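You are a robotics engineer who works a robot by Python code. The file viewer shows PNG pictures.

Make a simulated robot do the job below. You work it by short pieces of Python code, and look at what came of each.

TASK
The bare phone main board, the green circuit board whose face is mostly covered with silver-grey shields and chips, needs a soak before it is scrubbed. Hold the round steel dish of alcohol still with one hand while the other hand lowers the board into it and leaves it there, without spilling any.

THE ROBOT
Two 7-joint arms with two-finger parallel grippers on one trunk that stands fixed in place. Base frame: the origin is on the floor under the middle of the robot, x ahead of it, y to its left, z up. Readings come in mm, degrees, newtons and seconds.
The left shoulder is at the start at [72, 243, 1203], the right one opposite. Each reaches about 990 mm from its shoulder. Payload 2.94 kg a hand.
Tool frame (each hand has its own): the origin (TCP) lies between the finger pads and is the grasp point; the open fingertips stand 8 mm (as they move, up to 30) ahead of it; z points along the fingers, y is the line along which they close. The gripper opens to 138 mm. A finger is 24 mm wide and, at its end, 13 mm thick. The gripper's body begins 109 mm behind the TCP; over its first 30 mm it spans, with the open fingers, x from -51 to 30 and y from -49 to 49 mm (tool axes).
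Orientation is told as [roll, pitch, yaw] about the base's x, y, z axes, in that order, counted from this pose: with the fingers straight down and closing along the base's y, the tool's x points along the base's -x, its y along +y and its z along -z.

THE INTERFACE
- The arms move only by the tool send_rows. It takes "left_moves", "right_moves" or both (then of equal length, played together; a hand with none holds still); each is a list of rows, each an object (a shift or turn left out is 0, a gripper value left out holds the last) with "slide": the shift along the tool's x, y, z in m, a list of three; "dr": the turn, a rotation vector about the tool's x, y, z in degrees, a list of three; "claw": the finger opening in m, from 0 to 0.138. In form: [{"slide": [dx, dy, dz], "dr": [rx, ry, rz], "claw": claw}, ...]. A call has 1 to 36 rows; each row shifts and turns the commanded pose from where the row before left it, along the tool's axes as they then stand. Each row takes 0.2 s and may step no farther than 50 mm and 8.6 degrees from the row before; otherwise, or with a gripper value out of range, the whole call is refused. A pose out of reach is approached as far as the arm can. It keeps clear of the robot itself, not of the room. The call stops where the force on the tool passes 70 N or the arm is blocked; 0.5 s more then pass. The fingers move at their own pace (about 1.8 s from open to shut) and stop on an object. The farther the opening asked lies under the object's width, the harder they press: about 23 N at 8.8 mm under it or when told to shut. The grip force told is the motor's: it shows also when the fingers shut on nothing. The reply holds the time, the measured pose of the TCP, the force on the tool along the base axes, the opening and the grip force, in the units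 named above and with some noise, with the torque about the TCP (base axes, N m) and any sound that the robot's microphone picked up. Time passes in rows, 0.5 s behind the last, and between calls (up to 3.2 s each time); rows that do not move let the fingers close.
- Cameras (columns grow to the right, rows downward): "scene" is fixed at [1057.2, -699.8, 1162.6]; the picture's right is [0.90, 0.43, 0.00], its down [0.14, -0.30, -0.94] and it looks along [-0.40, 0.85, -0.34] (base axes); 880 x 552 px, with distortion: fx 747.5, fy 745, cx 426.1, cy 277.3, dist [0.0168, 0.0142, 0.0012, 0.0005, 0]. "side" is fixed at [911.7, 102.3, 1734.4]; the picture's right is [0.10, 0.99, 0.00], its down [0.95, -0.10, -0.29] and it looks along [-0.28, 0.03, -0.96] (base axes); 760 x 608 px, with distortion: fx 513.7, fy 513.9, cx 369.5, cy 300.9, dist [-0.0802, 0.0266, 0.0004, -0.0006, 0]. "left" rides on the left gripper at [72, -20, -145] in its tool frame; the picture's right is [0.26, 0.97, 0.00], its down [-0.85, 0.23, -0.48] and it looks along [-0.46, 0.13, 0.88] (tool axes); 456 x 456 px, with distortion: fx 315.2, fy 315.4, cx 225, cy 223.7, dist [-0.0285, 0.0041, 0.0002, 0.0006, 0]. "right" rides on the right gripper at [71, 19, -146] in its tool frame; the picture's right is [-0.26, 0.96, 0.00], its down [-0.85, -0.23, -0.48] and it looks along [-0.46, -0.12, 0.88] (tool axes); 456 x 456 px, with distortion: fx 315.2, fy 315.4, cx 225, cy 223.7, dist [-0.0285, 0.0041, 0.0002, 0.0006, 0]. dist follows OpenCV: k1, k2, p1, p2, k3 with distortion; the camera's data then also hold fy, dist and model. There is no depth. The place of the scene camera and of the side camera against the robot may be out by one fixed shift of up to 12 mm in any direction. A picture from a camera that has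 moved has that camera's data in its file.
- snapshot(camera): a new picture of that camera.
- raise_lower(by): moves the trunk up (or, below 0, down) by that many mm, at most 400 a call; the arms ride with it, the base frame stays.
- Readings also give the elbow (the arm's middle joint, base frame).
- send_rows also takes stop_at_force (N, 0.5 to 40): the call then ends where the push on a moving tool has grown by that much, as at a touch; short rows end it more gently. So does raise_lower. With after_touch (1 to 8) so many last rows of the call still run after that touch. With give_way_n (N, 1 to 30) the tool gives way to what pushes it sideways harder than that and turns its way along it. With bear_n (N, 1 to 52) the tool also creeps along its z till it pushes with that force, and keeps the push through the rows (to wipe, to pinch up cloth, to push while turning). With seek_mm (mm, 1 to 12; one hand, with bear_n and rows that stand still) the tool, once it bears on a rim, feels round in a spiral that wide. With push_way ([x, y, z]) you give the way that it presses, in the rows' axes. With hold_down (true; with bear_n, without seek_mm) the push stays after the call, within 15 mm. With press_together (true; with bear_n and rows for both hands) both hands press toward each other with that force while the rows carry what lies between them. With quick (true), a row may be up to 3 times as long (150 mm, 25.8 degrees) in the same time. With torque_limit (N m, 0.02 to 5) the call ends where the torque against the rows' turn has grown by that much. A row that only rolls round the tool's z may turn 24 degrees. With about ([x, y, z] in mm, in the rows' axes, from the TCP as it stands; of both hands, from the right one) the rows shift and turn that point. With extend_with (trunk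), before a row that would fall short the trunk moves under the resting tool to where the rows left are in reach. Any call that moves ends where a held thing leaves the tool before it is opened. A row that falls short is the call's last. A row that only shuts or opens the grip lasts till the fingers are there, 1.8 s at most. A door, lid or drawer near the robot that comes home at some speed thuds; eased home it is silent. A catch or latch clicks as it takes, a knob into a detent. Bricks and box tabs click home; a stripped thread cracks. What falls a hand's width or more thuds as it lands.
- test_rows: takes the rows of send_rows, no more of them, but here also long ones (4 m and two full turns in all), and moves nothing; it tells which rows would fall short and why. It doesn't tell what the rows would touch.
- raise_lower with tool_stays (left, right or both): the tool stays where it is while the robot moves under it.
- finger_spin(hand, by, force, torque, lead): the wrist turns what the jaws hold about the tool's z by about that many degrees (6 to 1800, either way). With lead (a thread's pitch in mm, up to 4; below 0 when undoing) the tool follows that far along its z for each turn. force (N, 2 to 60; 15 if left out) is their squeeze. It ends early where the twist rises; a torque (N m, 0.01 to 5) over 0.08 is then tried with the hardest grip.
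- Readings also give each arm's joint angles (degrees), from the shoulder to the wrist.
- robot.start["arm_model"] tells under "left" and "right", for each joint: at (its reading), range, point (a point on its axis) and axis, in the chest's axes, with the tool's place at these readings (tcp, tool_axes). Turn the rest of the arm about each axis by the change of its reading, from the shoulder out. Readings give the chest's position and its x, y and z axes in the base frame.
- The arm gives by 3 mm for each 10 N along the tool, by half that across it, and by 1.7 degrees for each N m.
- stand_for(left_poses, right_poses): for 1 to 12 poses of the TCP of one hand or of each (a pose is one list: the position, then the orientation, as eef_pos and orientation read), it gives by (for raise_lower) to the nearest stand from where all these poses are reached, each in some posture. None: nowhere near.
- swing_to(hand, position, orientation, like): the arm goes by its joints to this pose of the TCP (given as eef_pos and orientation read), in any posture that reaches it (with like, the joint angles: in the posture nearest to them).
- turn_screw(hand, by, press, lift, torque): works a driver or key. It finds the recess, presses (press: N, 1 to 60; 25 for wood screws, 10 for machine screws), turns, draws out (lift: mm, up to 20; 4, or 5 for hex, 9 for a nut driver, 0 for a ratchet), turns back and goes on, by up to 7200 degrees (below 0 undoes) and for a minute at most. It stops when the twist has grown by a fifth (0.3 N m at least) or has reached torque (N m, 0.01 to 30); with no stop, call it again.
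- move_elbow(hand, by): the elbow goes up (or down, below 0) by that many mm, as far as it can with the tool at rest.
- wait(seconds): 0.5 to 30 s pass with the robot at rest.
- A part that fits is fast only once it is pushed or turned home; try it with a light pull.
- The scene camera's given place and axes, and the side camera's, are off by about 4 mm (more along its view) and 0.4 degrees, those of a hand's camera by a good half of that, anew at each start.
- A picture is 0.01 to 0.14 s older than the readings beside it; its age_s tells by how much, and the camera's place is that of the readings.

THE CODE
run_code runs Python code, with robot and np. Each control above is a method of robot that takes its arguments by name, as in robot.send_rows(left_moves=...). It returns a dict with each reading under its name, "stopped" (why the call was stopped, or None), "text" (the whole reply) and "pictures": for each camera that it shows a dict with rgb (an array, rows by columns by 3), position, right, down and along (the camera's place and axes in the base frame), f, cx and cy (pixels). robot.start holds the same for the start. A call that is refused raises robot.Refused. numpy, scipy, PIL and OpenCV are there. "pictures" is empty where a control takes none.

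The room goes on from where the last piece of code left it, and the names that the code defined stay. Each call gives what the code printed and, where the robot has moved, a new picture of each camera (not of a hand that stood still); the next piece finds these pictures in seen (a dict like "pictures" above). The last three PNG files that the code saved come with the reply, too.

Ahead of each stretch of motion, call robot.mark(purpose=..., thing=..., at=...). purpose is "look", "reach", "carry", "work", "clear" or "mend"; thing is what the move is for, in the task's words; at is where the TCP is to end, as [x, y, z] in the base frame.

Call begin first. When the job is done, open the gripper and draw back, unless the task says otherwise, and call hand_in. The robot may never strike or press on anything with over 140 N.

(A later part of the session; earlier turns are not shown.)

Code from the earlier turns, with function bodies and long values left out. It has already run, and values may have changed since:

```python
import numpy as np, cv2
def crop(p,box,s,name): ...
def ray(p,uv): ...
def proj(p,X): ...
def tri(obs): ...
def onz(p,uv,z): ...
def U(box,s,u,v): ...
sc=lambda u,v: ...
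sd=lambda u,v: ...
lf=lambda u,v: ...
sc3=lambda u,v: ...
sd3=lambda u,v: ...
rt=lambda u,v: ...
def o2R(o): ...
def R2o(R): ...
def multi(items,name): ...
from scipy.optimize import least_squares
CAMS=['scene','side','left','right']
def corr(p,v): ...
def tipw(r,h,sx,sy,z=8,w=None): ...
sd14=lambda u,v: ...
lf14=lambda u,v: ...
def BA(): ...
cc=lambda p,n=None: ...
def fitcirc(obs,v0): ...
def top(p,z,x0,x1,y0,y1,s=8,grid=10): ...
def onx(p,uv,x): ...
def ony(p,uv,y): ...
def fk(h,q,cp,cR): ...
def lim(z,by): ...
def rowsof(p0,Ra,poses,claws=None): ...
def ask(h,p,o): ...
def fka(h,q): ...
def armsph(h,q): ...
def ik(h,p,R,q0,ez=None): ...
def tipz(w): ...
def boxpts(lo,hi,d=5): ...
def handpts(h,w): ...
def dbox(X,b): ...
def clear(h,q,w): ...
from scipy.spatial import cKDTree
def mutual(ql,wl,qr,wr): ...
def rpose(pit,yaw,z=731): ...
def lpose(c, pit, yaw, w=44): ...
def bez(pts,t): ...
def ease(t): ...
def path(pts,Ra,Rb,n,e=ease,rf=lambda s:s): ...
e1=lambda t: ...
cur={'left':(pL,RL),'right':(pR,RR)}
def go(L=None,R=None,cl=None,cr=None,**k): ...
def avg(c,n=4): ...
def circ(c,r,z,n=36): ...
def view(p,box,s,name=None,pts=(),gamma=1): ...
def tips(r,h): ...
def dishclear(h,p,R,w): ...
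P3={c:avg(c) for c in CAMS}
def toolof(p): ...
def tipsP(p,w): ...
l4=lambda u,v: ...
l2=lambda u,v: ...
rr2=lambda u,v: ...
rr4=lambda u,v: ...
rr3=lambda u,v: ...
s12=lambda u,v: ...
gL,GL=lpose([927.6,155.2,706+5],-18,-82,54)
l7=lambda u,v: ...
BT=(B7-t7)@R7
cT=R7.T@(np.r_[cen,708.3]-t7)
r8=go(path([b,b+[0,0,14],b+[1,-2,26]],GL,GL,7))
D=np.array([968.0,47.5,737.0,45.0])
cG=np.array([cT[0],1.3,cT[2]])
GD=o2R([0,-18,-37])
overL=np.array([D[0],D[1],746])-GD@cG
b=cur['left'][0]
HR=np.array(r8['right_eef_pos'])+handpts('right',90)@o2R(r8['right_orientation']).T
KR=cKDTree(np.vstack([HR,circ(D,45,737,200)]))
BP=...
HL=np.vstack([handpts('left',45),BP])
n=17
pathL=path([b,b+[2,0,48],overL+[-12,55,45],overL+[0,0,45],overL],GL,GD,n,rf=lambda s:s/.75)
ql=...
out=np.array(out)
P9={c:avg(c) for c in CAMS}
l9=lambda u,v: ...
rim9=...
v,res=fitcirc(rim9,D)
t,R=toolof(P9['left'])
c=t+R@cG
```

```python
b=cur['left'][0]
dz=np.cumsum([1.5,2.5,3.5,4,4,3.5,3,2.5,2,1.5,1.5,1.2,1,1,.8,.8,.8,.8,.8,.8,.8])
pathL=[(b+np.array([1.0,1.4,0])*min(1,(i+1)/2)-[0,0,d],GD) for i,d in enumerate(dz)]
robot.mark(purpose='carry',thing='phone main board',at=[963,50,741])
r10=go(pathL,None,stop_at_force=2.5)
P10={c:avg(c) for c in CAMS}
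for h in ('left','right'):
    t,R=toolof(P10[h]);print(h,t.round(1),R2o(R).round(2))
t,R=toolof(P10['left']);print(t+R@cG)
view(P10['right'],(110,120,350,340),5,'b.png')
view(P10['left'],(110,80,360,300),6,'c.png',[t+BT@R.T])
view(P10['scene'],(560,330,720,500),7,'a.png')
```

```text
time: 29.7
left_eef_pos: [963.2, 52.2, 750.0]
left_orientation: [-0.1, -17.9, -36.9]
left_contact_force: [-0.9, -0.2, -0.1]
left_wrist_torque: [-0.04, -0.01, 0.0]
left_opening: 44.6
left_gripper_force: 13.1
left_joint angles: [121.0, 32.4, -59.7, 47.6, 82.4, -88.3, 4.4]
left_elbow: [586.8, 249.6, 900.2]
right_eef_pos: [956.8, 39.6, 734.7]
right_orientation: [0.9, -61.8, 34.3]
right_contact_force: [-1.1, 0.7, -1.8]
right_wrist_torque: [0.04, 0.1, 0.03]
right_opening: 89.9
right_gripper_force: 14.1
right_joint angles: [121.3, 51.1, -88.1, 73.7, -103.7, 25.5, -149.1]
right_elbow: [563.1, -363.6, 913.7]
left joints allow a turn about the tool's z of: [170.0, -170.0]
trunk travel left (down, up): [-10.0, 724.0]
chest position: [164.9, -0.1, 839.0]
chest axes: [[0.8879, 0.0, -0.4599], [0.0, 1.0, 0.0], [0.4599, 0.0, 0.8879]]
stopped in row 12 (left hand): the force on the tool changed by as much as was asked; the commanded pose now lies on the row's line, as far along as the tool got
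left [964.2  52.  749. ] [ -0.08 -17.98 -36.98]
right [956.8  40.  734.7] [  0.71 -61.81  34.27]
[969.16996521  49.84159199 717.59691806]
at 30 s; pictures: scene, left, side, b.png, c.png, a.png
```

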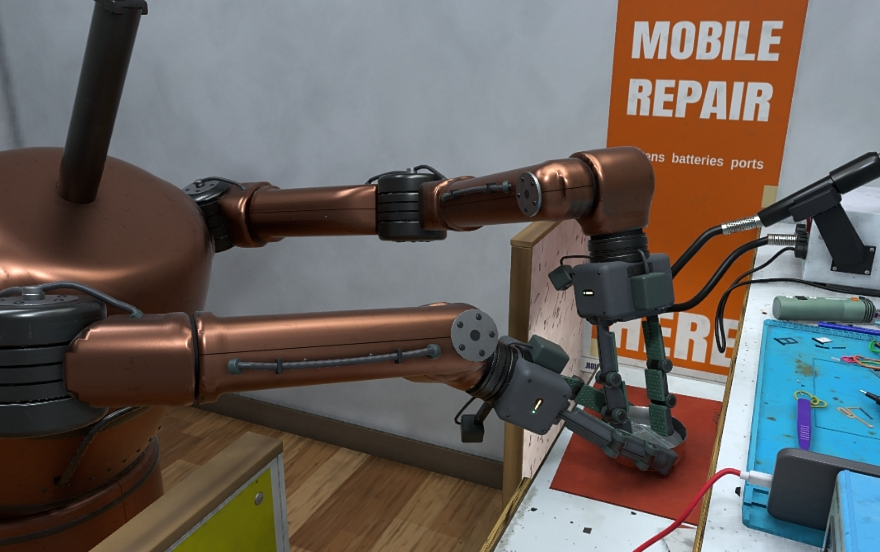

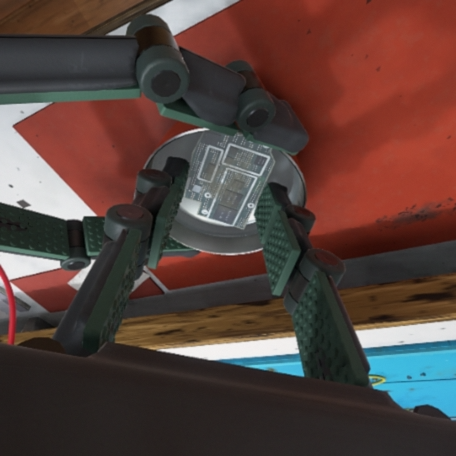

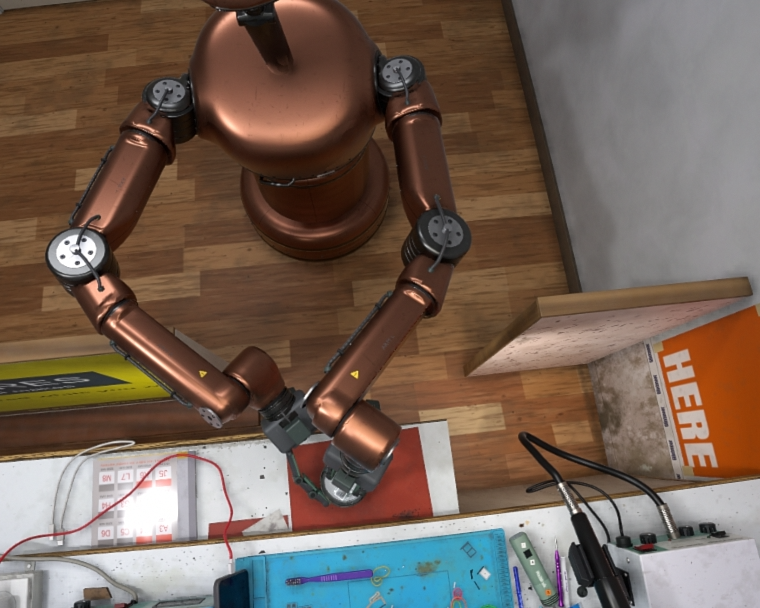

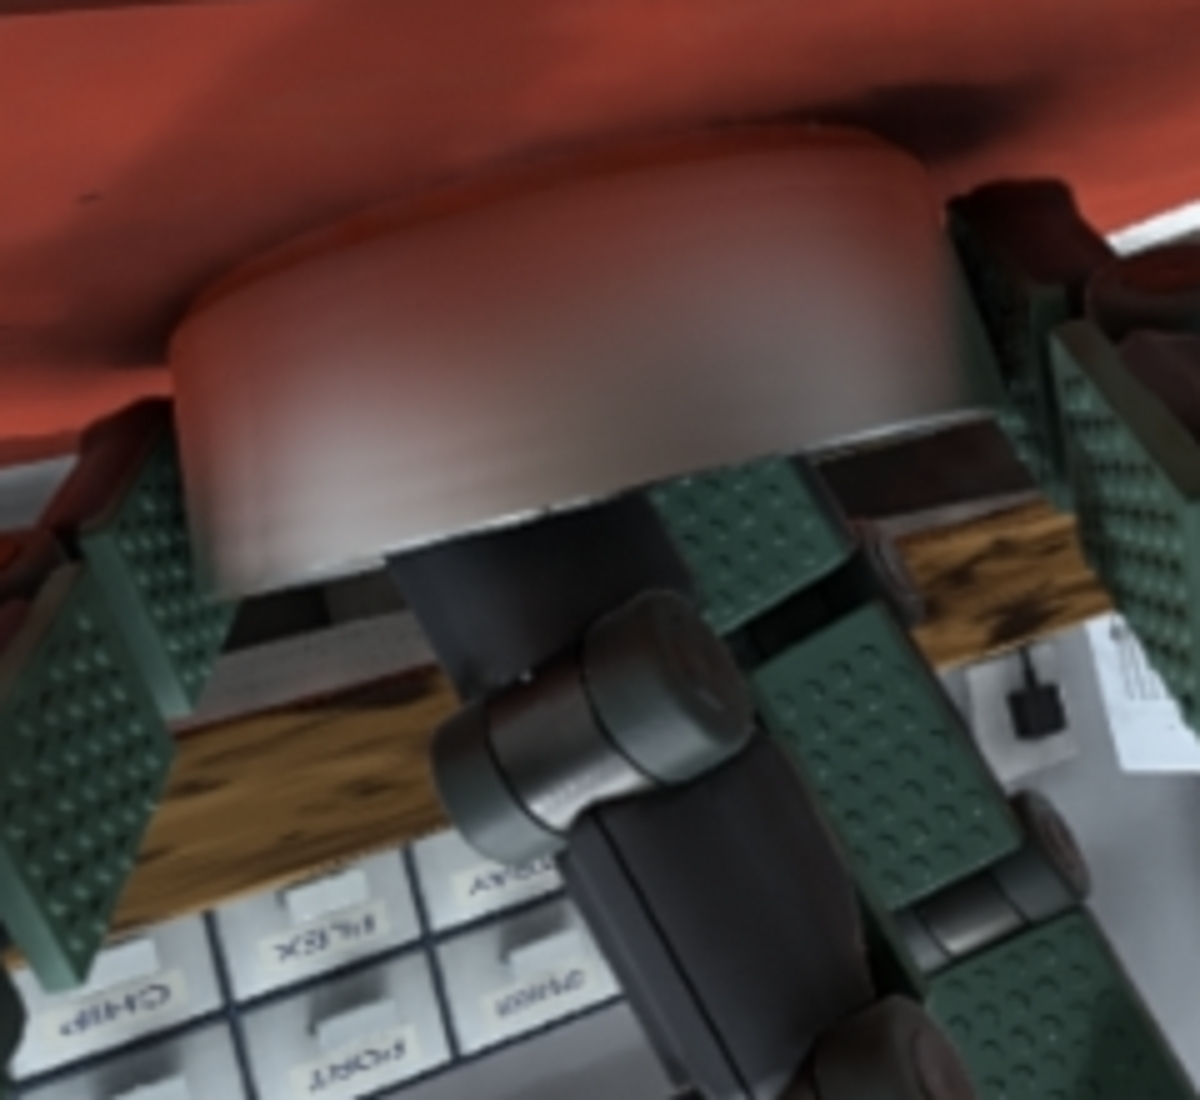

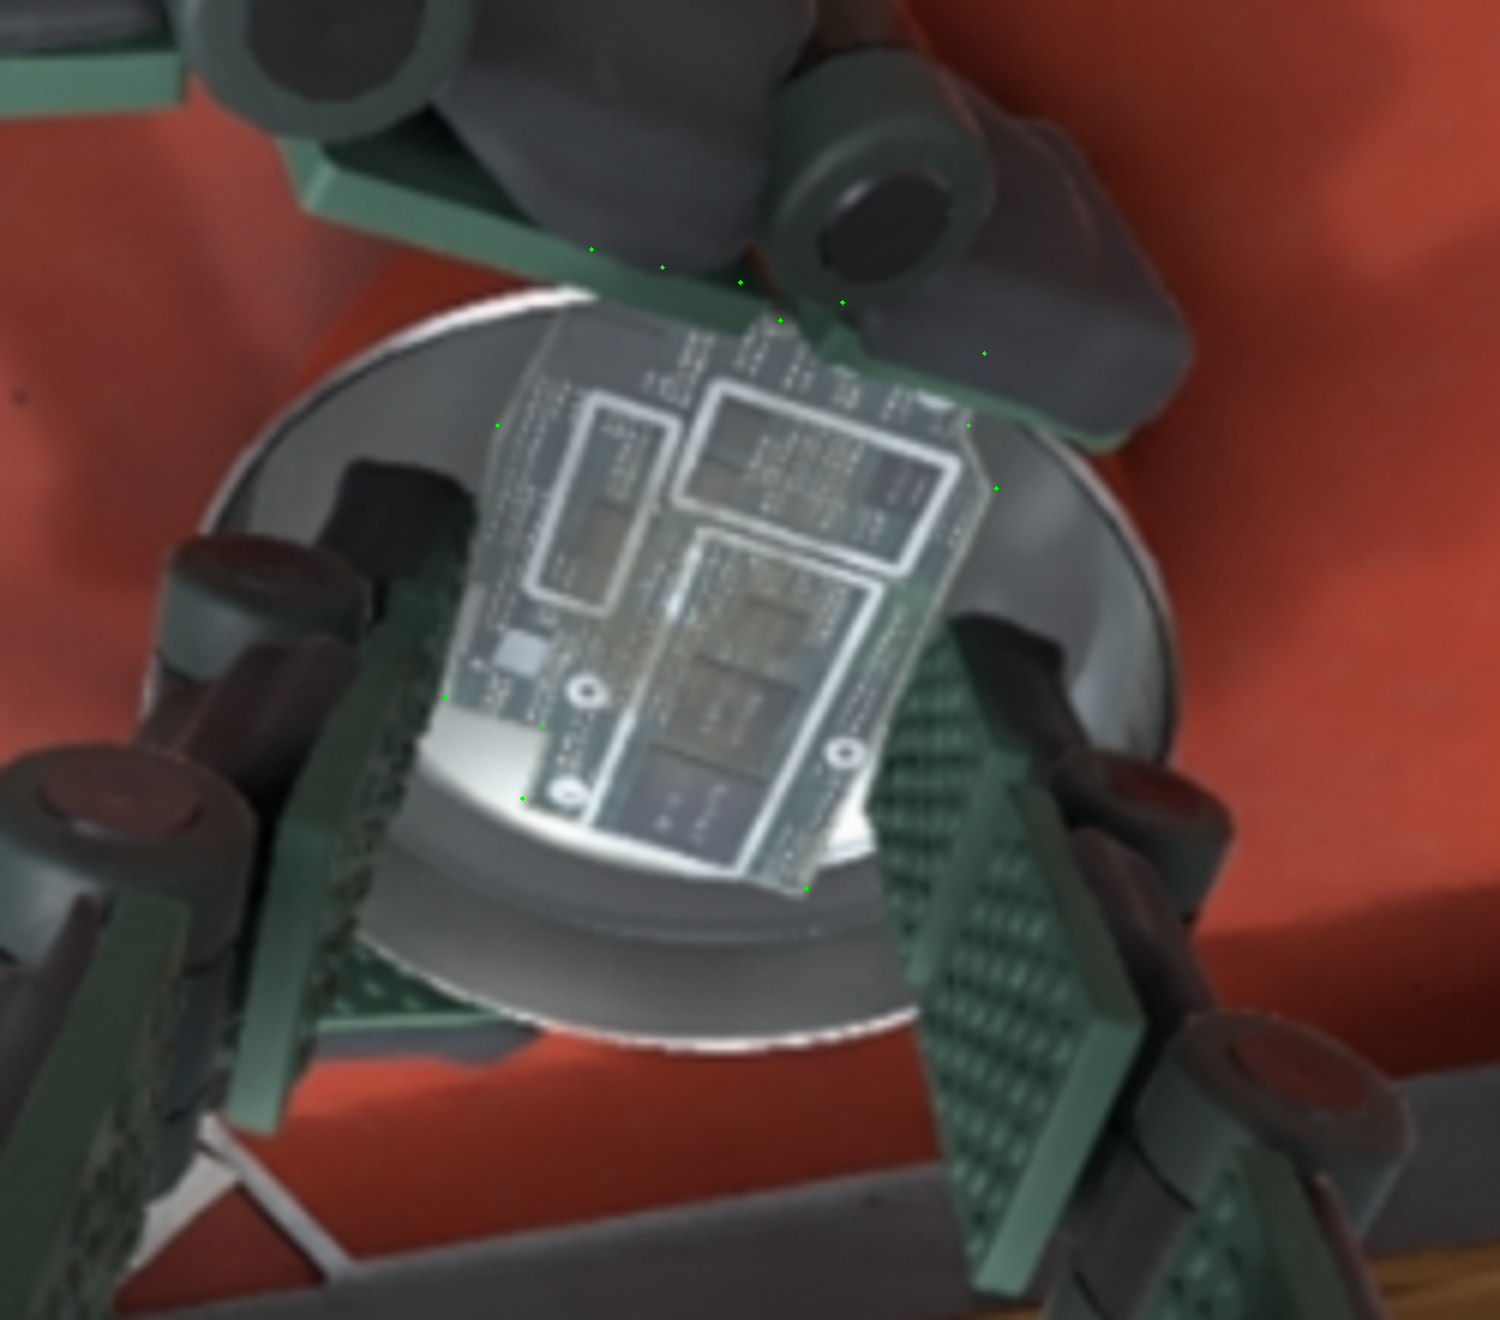

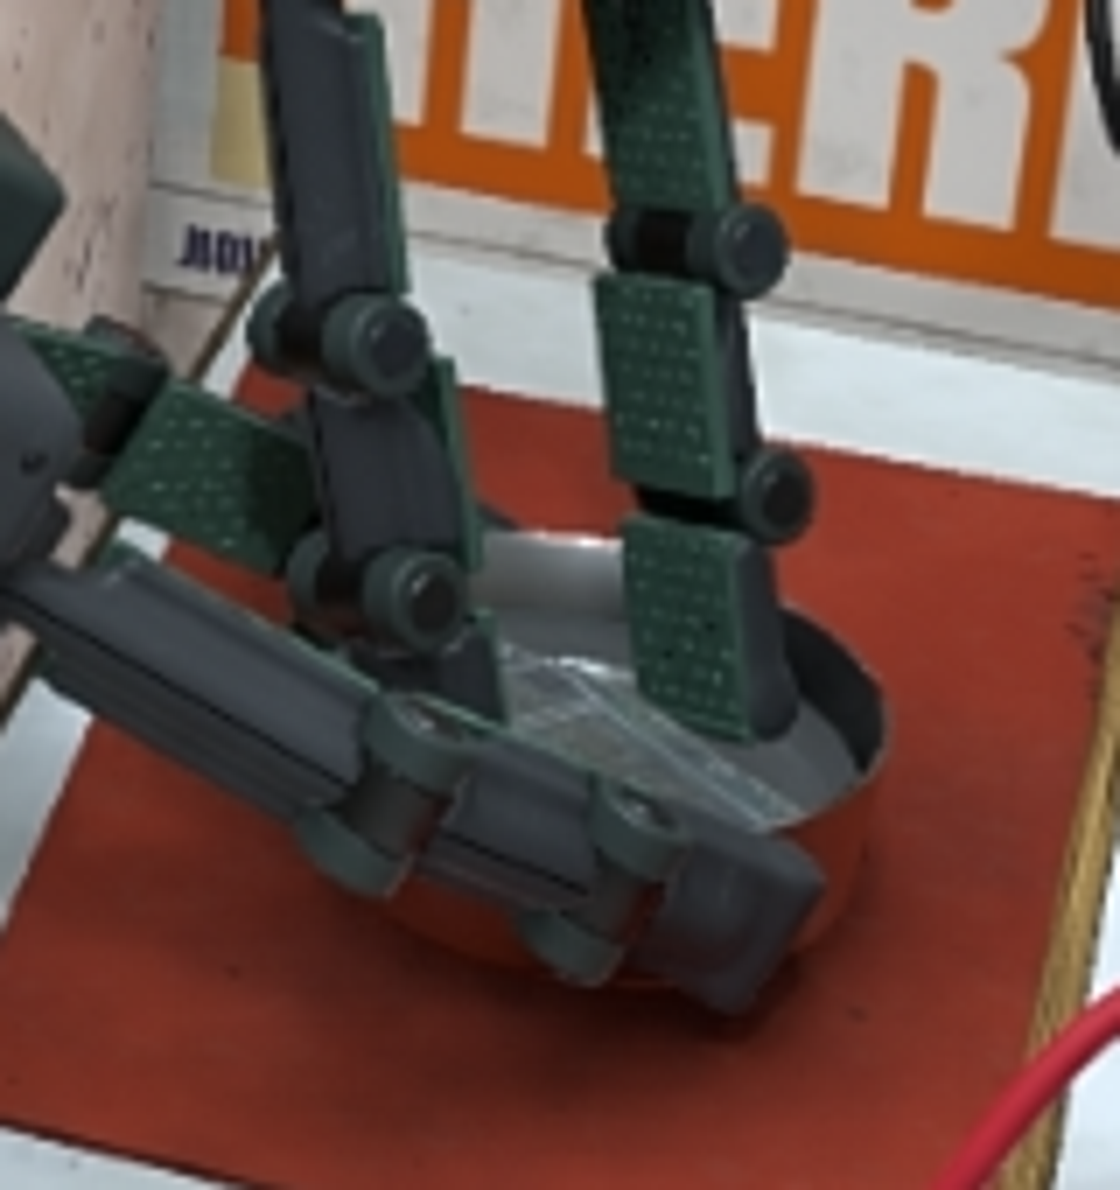

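```python
l10=lambda u,v:(cc(P10['left']),U((110,80),6,u,v))
rim10=[l10(*uv) for uv in [(146,700),(205,522),(280,425),(400,342),(540,296),(1060,455),(1140,560),(1176,700),(880,1027),(720,1047),(560,1028),(440,984),(360,935)]]
t,R=toolof(P10['left']);c=t+R@cG
o=least_squares(lambda v:[np.linalg.norm(onz(p,uv,v[2])[:2]-v[:2])-45.3 for p,uv in rim10],[968,47,737]);print(o.x.round(1),np.abs(o.fun).max(),'aim',c.round(1));Dn=o.x
print('offset dish-aim in tool lateral/long',((Dn-c)[:2]@R[:2,1]).round(1),((Dn-c)[:2]@R[:2,0]/np.linalg.norm(R[:2,0])).round(1))
for nm,pts in (('floor edge',[(430,770),(520,826),(620,864),(700,878),(860,856)]),('liquid',[(620,927),(720,938),(820,934)])):
    for z in (710,712,714,716,718,720,722,724):
        print(nm,z,[float(np.linalg.norm(onz(*l10(*uv),z)[:2]-Dn[:2]).round(1)) for uv in pts])
print('board corner radii',np.linalg.norm((t+BT@R.T)[:,:2]-Dn[:2],axis=1).round(1))
Dr=[968.6,46.7]
view(P10['right'],(120,130,330,250),7,'b.png',[circ(Dr,45,736.5,72),circ(Dr,41.5,712,72),circ(Dr,36,707,72)],gamma=.6)
view(P3['right'],(120,130,330,250),7,'a.png',gamma=.6)
view(P10['left'],(150,120,300,250),10,'c.png',gamma=.7)
```

```text
[968.6  47.8 736.1] 3.37005525632172 aim [969.2  49.8 717.6]
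offset dish-aim in tool lateral/long -1.9 -0.8
floor edge 710 [42.7, 43.6, 45.0, 45.8, 45.0]
floor edge 712 [41.0, 41.7, 42.9, 43.7, 43.2]
floor edge 714 [39.3, 39.7, 40.8, 41.6, 41.4]
floor edge 716 [37.6, 37.7, 38.7, 39.5, 39.5]
floor edge 718 [35.9, 35.8, 36.6, 37.4, 37.8]
floor edge 720 [34.3, 33.8, 34.5, 35.3, 36.0]
floor edge 722 [32.7, 31.9, 32.4, 33.2, 34.2]
floor edge 724 [31.1, 30.0, 30.3, 31.2, 32.5]
liquid 710 [56.0, 56.3, 56.6]
liquid 712 [53.8, 54.1, 54.5]
liquid 714 [51.5, 51.9, 52.4]
liquid 716 [49.3, 49.7, 50.2]
liquid 718 [47.0, 47.5, 48.1]
liquid 720 [44.8, 45.2, 46.1]
liquid 722 [42.6, 43.0, 44.0]
liquid 724 [40.3, 40.8, 41.9]
board corner radii [39.1 37.  36.3 33.6 37.1 40.1 34.5 33.3 40.8 32.3 22.  28.2 26.6]
at 30 s; pictures: b.png, a.png, c.png
```

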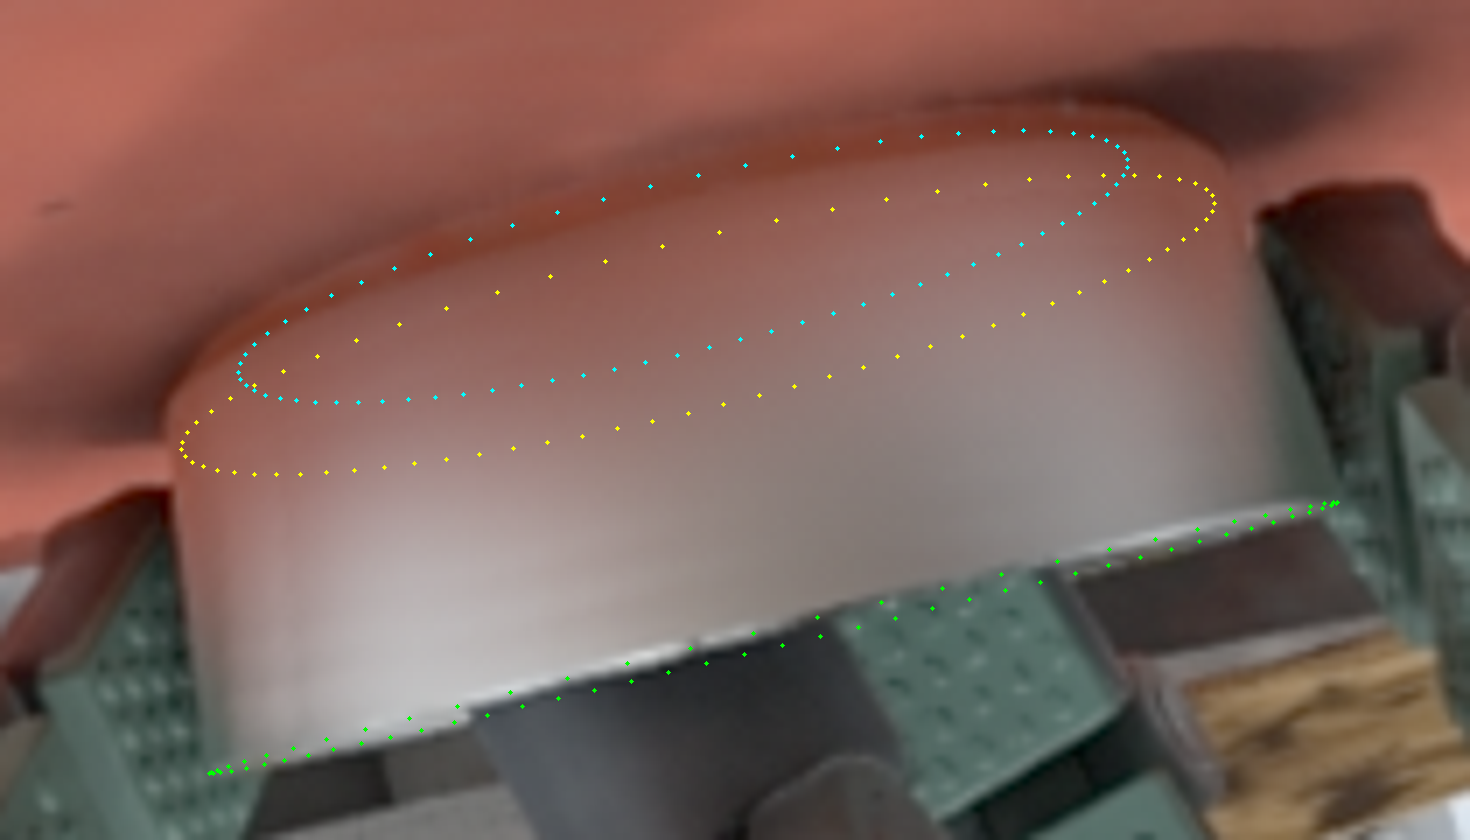

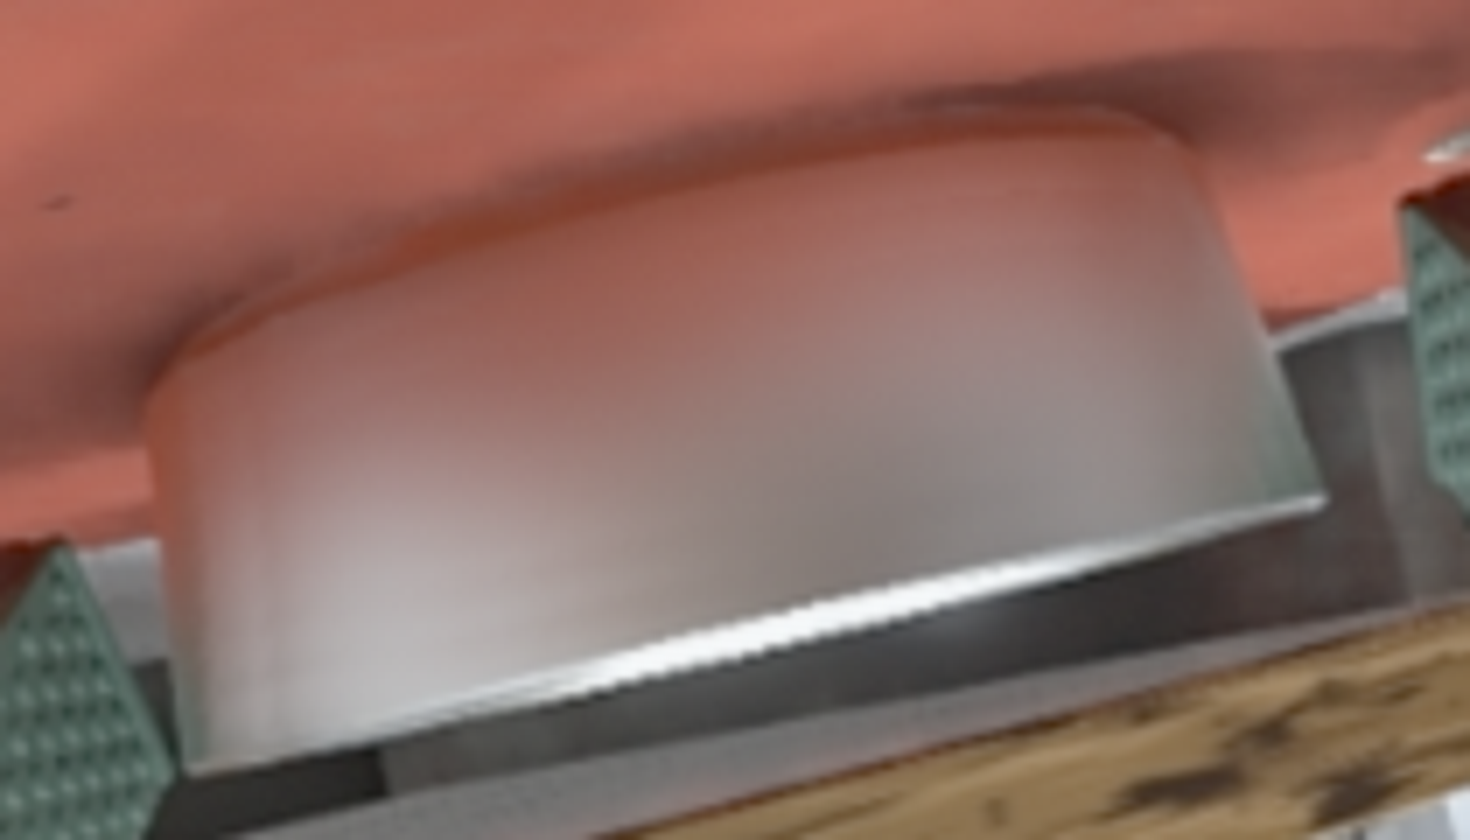

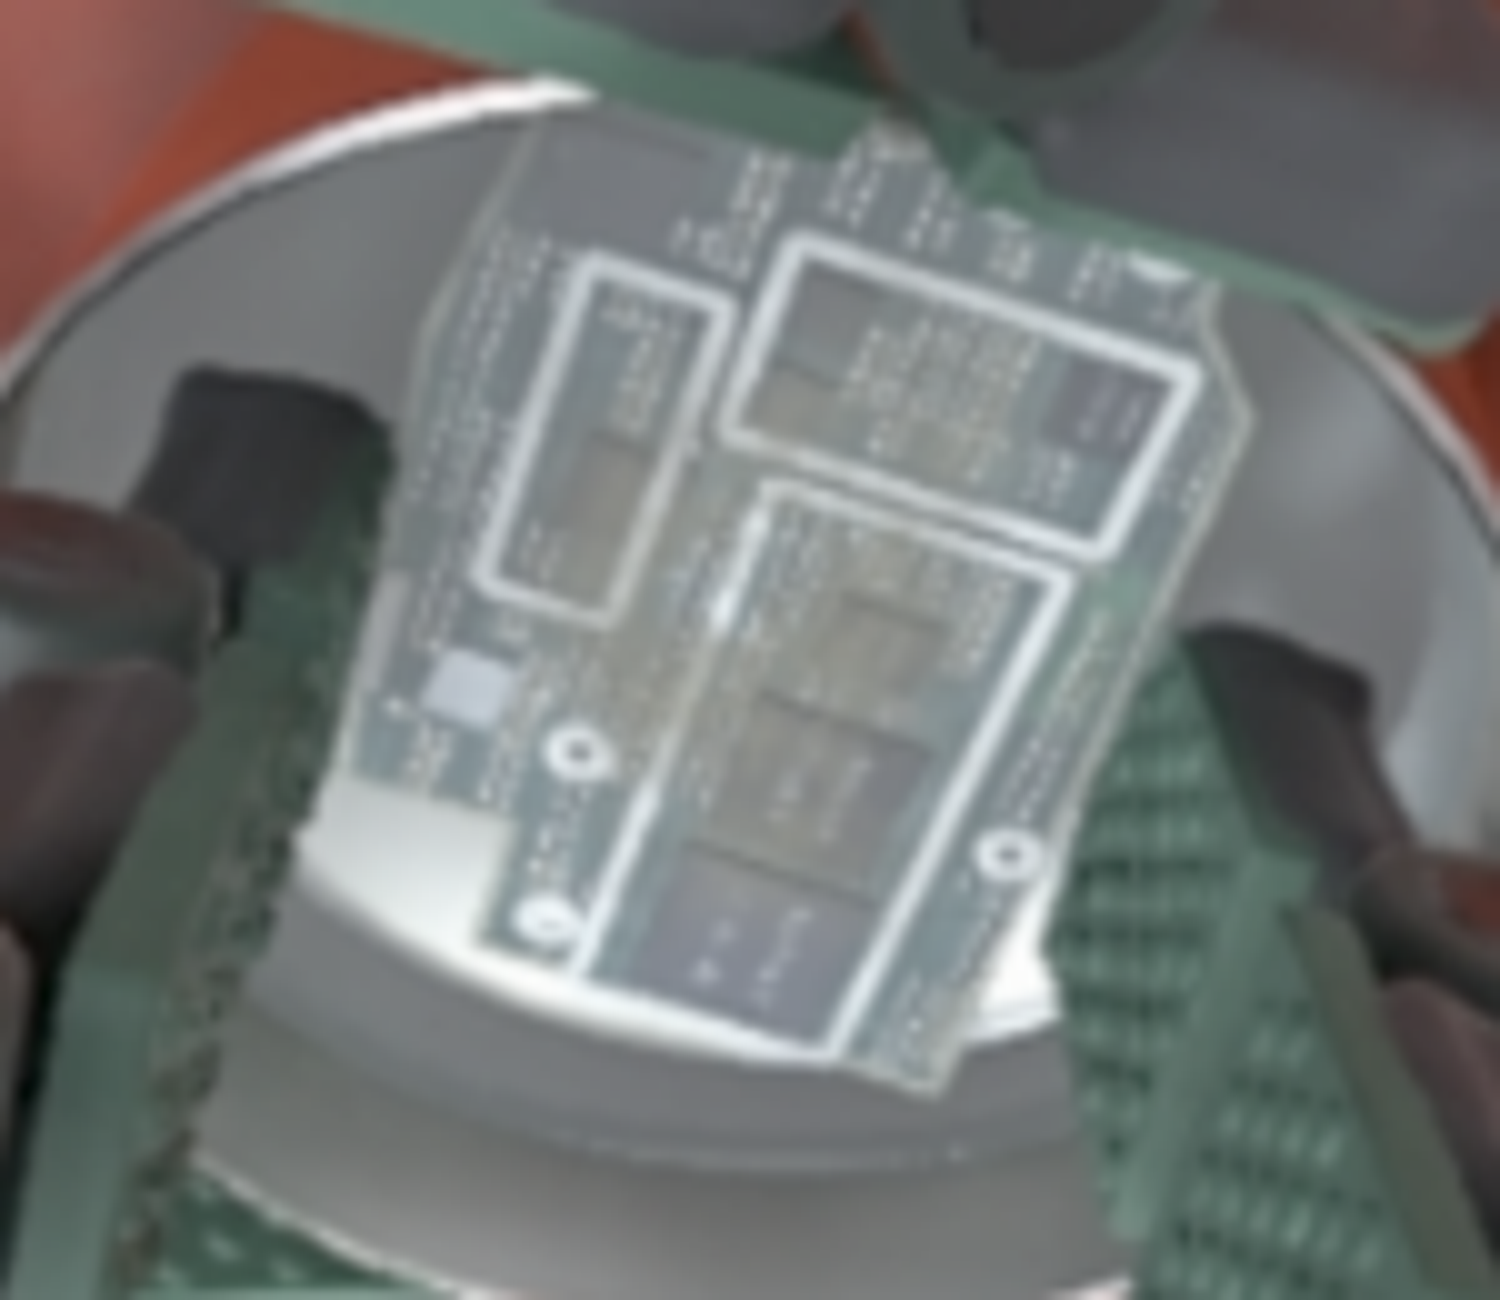

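```python
cur['left']=(np.array([964.0,51.1,749.5]),GD)
robot.mark(purpose='clear',thing='phone main board',at=[964,51,750])
r11=go([cur['left']]*5,None,[42,45.5,49,49,49])
P11={c:avg(c) for c in ('left','scene','right')}
view(P11['left'],(110,80,360,300),6,'c.png')
view(P11['scene'],(560,330,720,500),7,'a.png')
```

```text
time: 31.3
left_eef_pos: [963.9, 50.8, 750.3]
left_orientation: [-0.1, -17.8, -36.9]
left_contact_force: [-1.0, -0.4, -0.4]
left_mean force: [0.09, -0.04, -0.02]
left_wrist_torque: [-0.01, -0.02, 0.02]
left_opening: 49.1
left_gripper_force: 0.0
left_joint angles: [121.0, 32.4, -59.7, 47.6, 82.4, -88.5, 4.4]
left_elbow: [586.3, 246.3, 902.3]
right_eef_pos: [956.5, 39.1, 734.6]
right_orientation: [0.7, -61.7, 34.4]
right_contact_force: [-0.3, -0.3, -0.5]
right_mean force: [-0.16, -0.04, -0.68]
right_wrist_torque: [0.01, 0.02, 0.01]
right_opening: 89.9
right_gripper_force: 13.1
right_joint angles: [121.3, 51.1, -88.1, 73.9, -104.0, 25.6, -148.8]
right_elbow: [561.0, -365.9, 913.6]
left joints allow a turn about the tool's z of: [170.0, -170.0]
trunk travel left (down, up): [-10.0, 724.0]
chest position: [164.9, -0.2, 839.0]
chest axes: [[0.888, 0.0, -0.4599], [0.0, 1.0, 0.0001], [0.4599, -0.0001, 0.888]]
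at 31 s; pictures: scene, left, side, c.png, a.png
```

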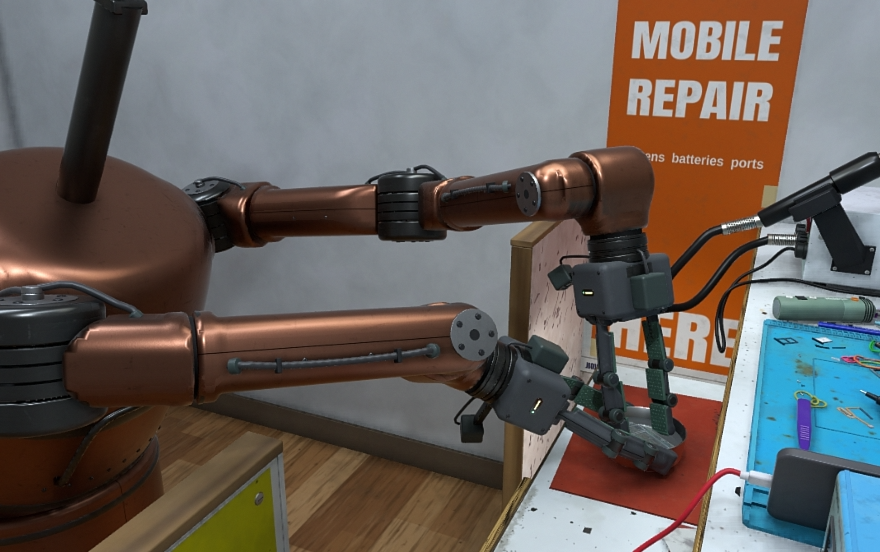

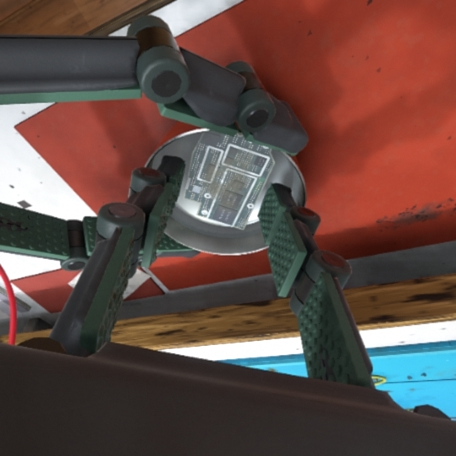

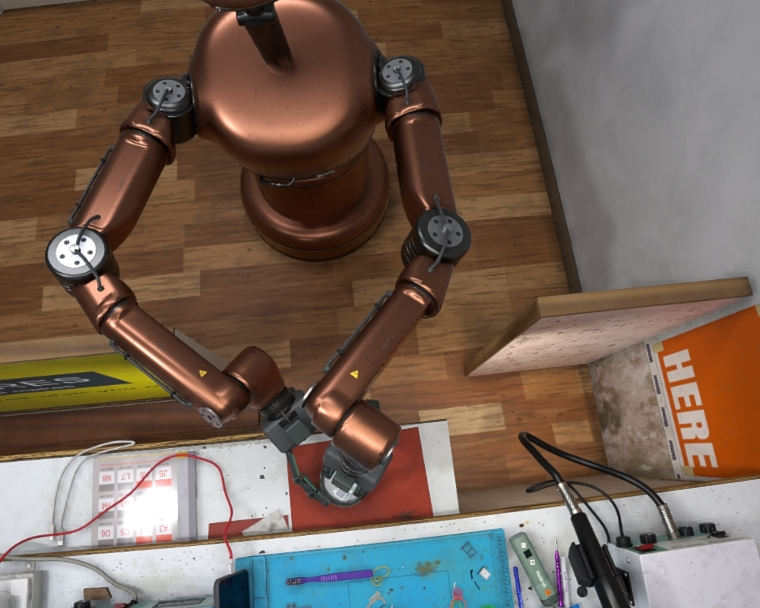

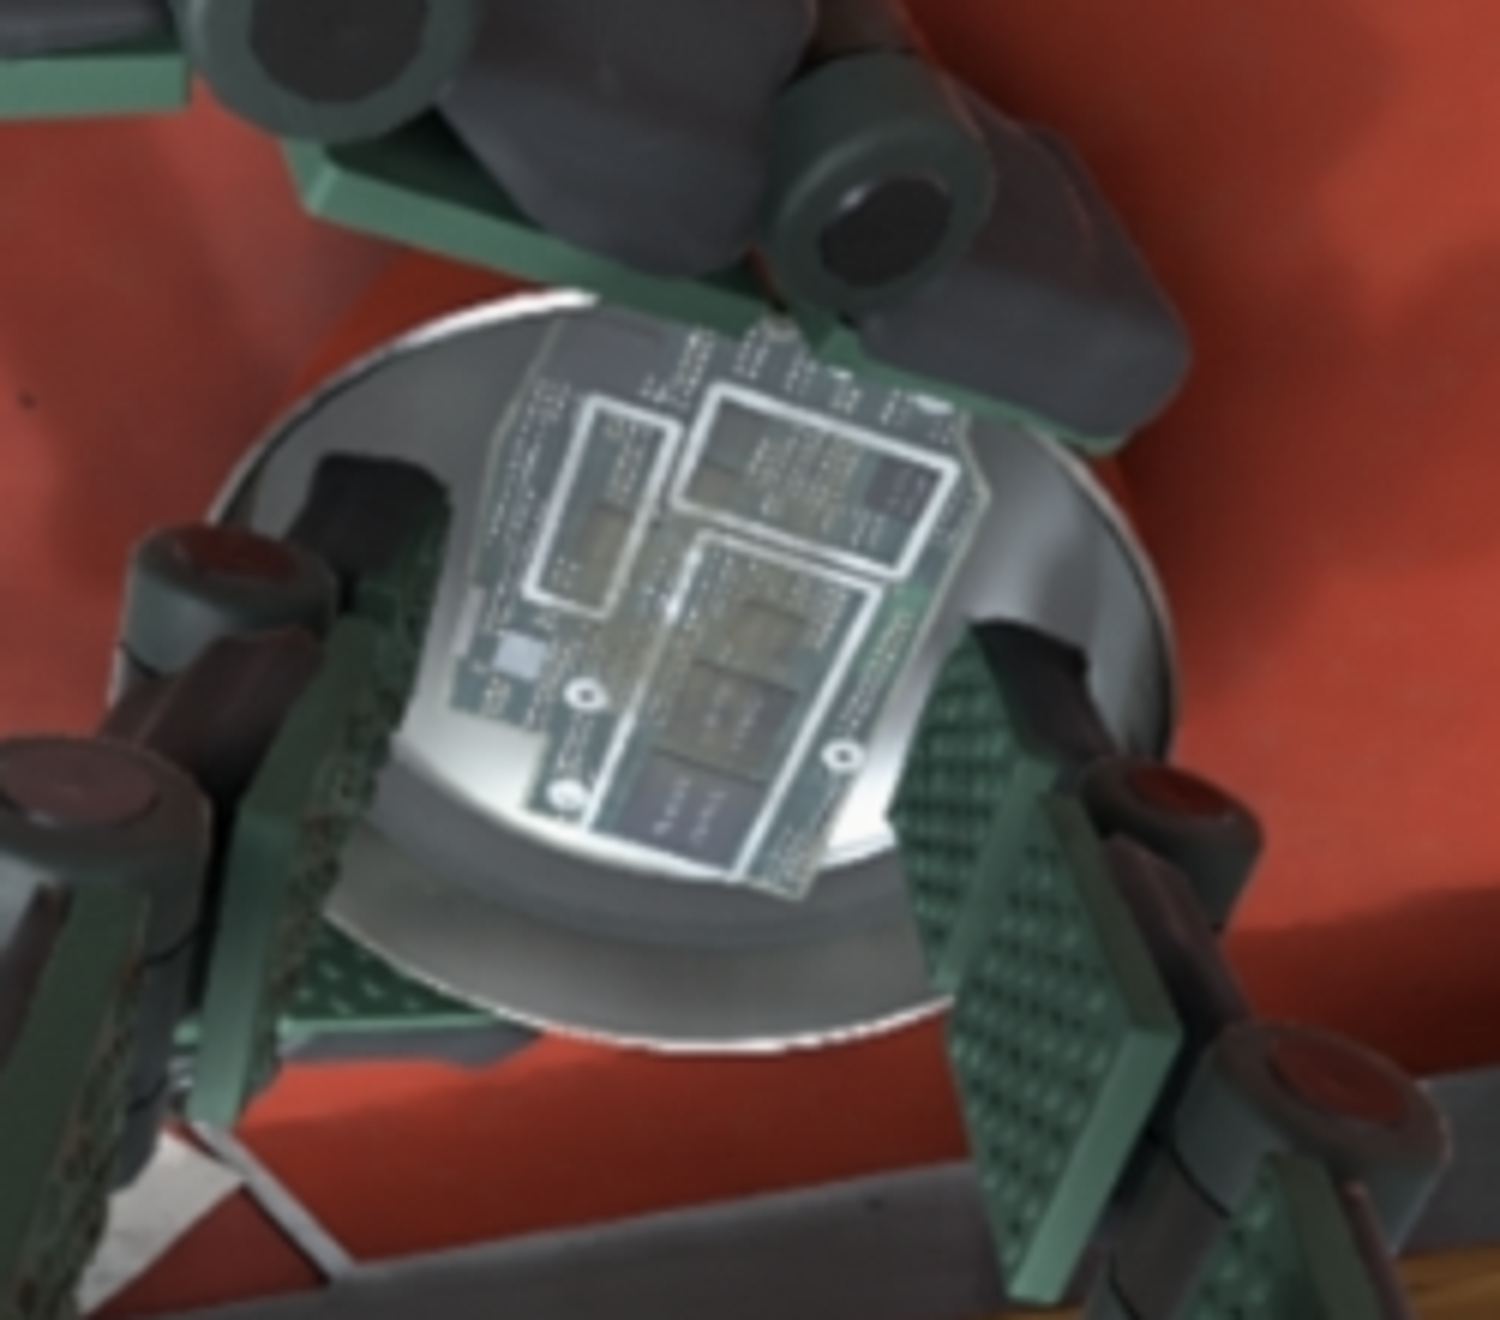

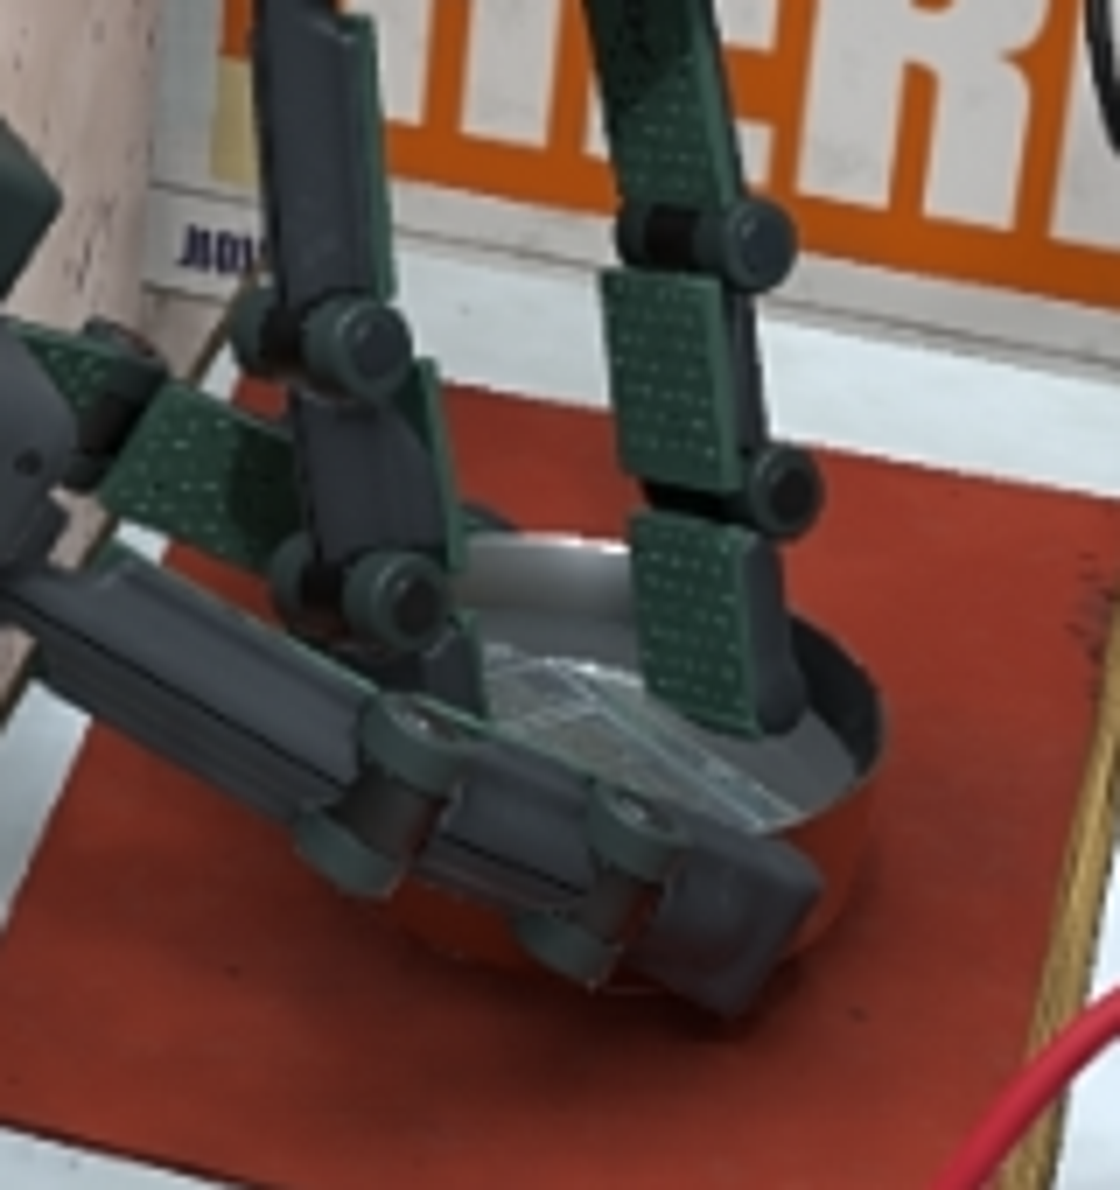

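```python
b=cur['left'][0]
up=[(b+[0,0,d],GD) for d in (2,6,12,20,29,39)]
endL=np.array([860,190,850.])
m=up[-1][0]
away=path([m,m+[0,0,32],m+[-25,35,58],endL],GD,GD,11,e=lambda t:np.sin(t*np.pi/2)*.75+.25*ease(t))
pathL=up+away
HR=np.array(r11['right_eef_pos'])+handpts('right',90)@o2R(r11['right_orientation']).T
KR=cKDTree(HR)
ql=np.array(r11['left_joint angles']);out=[]
for p,R in pathL:
    ql,e=ik('left',p,R,ql,920);out.append((round(KR.query(p+handpts('left',49)@R.T)[0].min(),1),round(ql[3]),round(e,1),min(clear('left',ql,60).values())))
out=np.array(out);print(out.T)
assert out[:,0].min()>8 and out[:,1].min()>28
robot.mark(purpose='clear',thing='phone main board',at=endL.tolist())
r12=go(pathL,None,[49]*11+[58,67,76,80,80,80])
P12={c:avg(c) for c in CAMS}
view(P12['scene'],(560,330,720,500),7,'a.png')
view(P12['right'],(120,130,330,250),7,'b.png',gamma=.6)
```

```text
[[ 19.5  19.4  19.4  19.5  19.5  20.5  26.3  36.8  38.2  34.   34.2  40.5
   53.8  67.7  83.1  94.7  99. ]
 [ 47.   46.   45.   44.   42.   40.   38.   39.   43.   49.   56.   63.
   69.   74.   78.   81.   82. ]
 [  0.    0.    0.    0.    0.    0.    0.    0.    0.    0.    0.    0.
    0.    0.    0.    0.    0. ]
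 [ 12.   16.   22.   30.   31.   31.   32.   36.   44.   56.   70.   86.
  102.  108.  109.  110.  110. ]]
time: 35.2
left_eef_pos: [859.4, 190.4, 852.1]
left_orientation: [-0.2, -17.7, -36.7]
left_contact_force: [0.1, -0.9, 0.5]
left_wrist_torque: [-0.02, -0.03, -0.01]
left_opening: 80.0
left_gripper_force: 0.1
left_joint angles: [117.9, 59.5, -51.1, 81.7, 92.1, -101.0, 14.1]
left_elbow: [537.5, 415.7, 924.8]
right_eef_pos: [956.5, 39.4, 734.6]
right_orientation: [0.7, -61.7, 34.4]
right_contact_force: [-0.2, -0.4, 0.1]
right_wrist_torque: [-0.05, 0.03, -0.01]
right_opening: 89.9
right_gripper_force: 14.3
right_joint angles: [121.3, 51.1, -88.1, 73.9, -104.1, 25.6, -148.8]
right_elbow: [563.4, -362.9, 912.8]
left joints allow a turn about the tool's z of: [180.0, -160.0]
trunk travel left (down, up): [-10.0, 724.0]
chest position: [165.0, 0.0, 838.8]
chest axes: [[0.8878, -0.0001, -0.4602], [0.0, 1.0, -0.0001], [0.4602, 0.0001, 0.8878]]
at 35 s; pictures: scene, left, side, a.png, b.png
```

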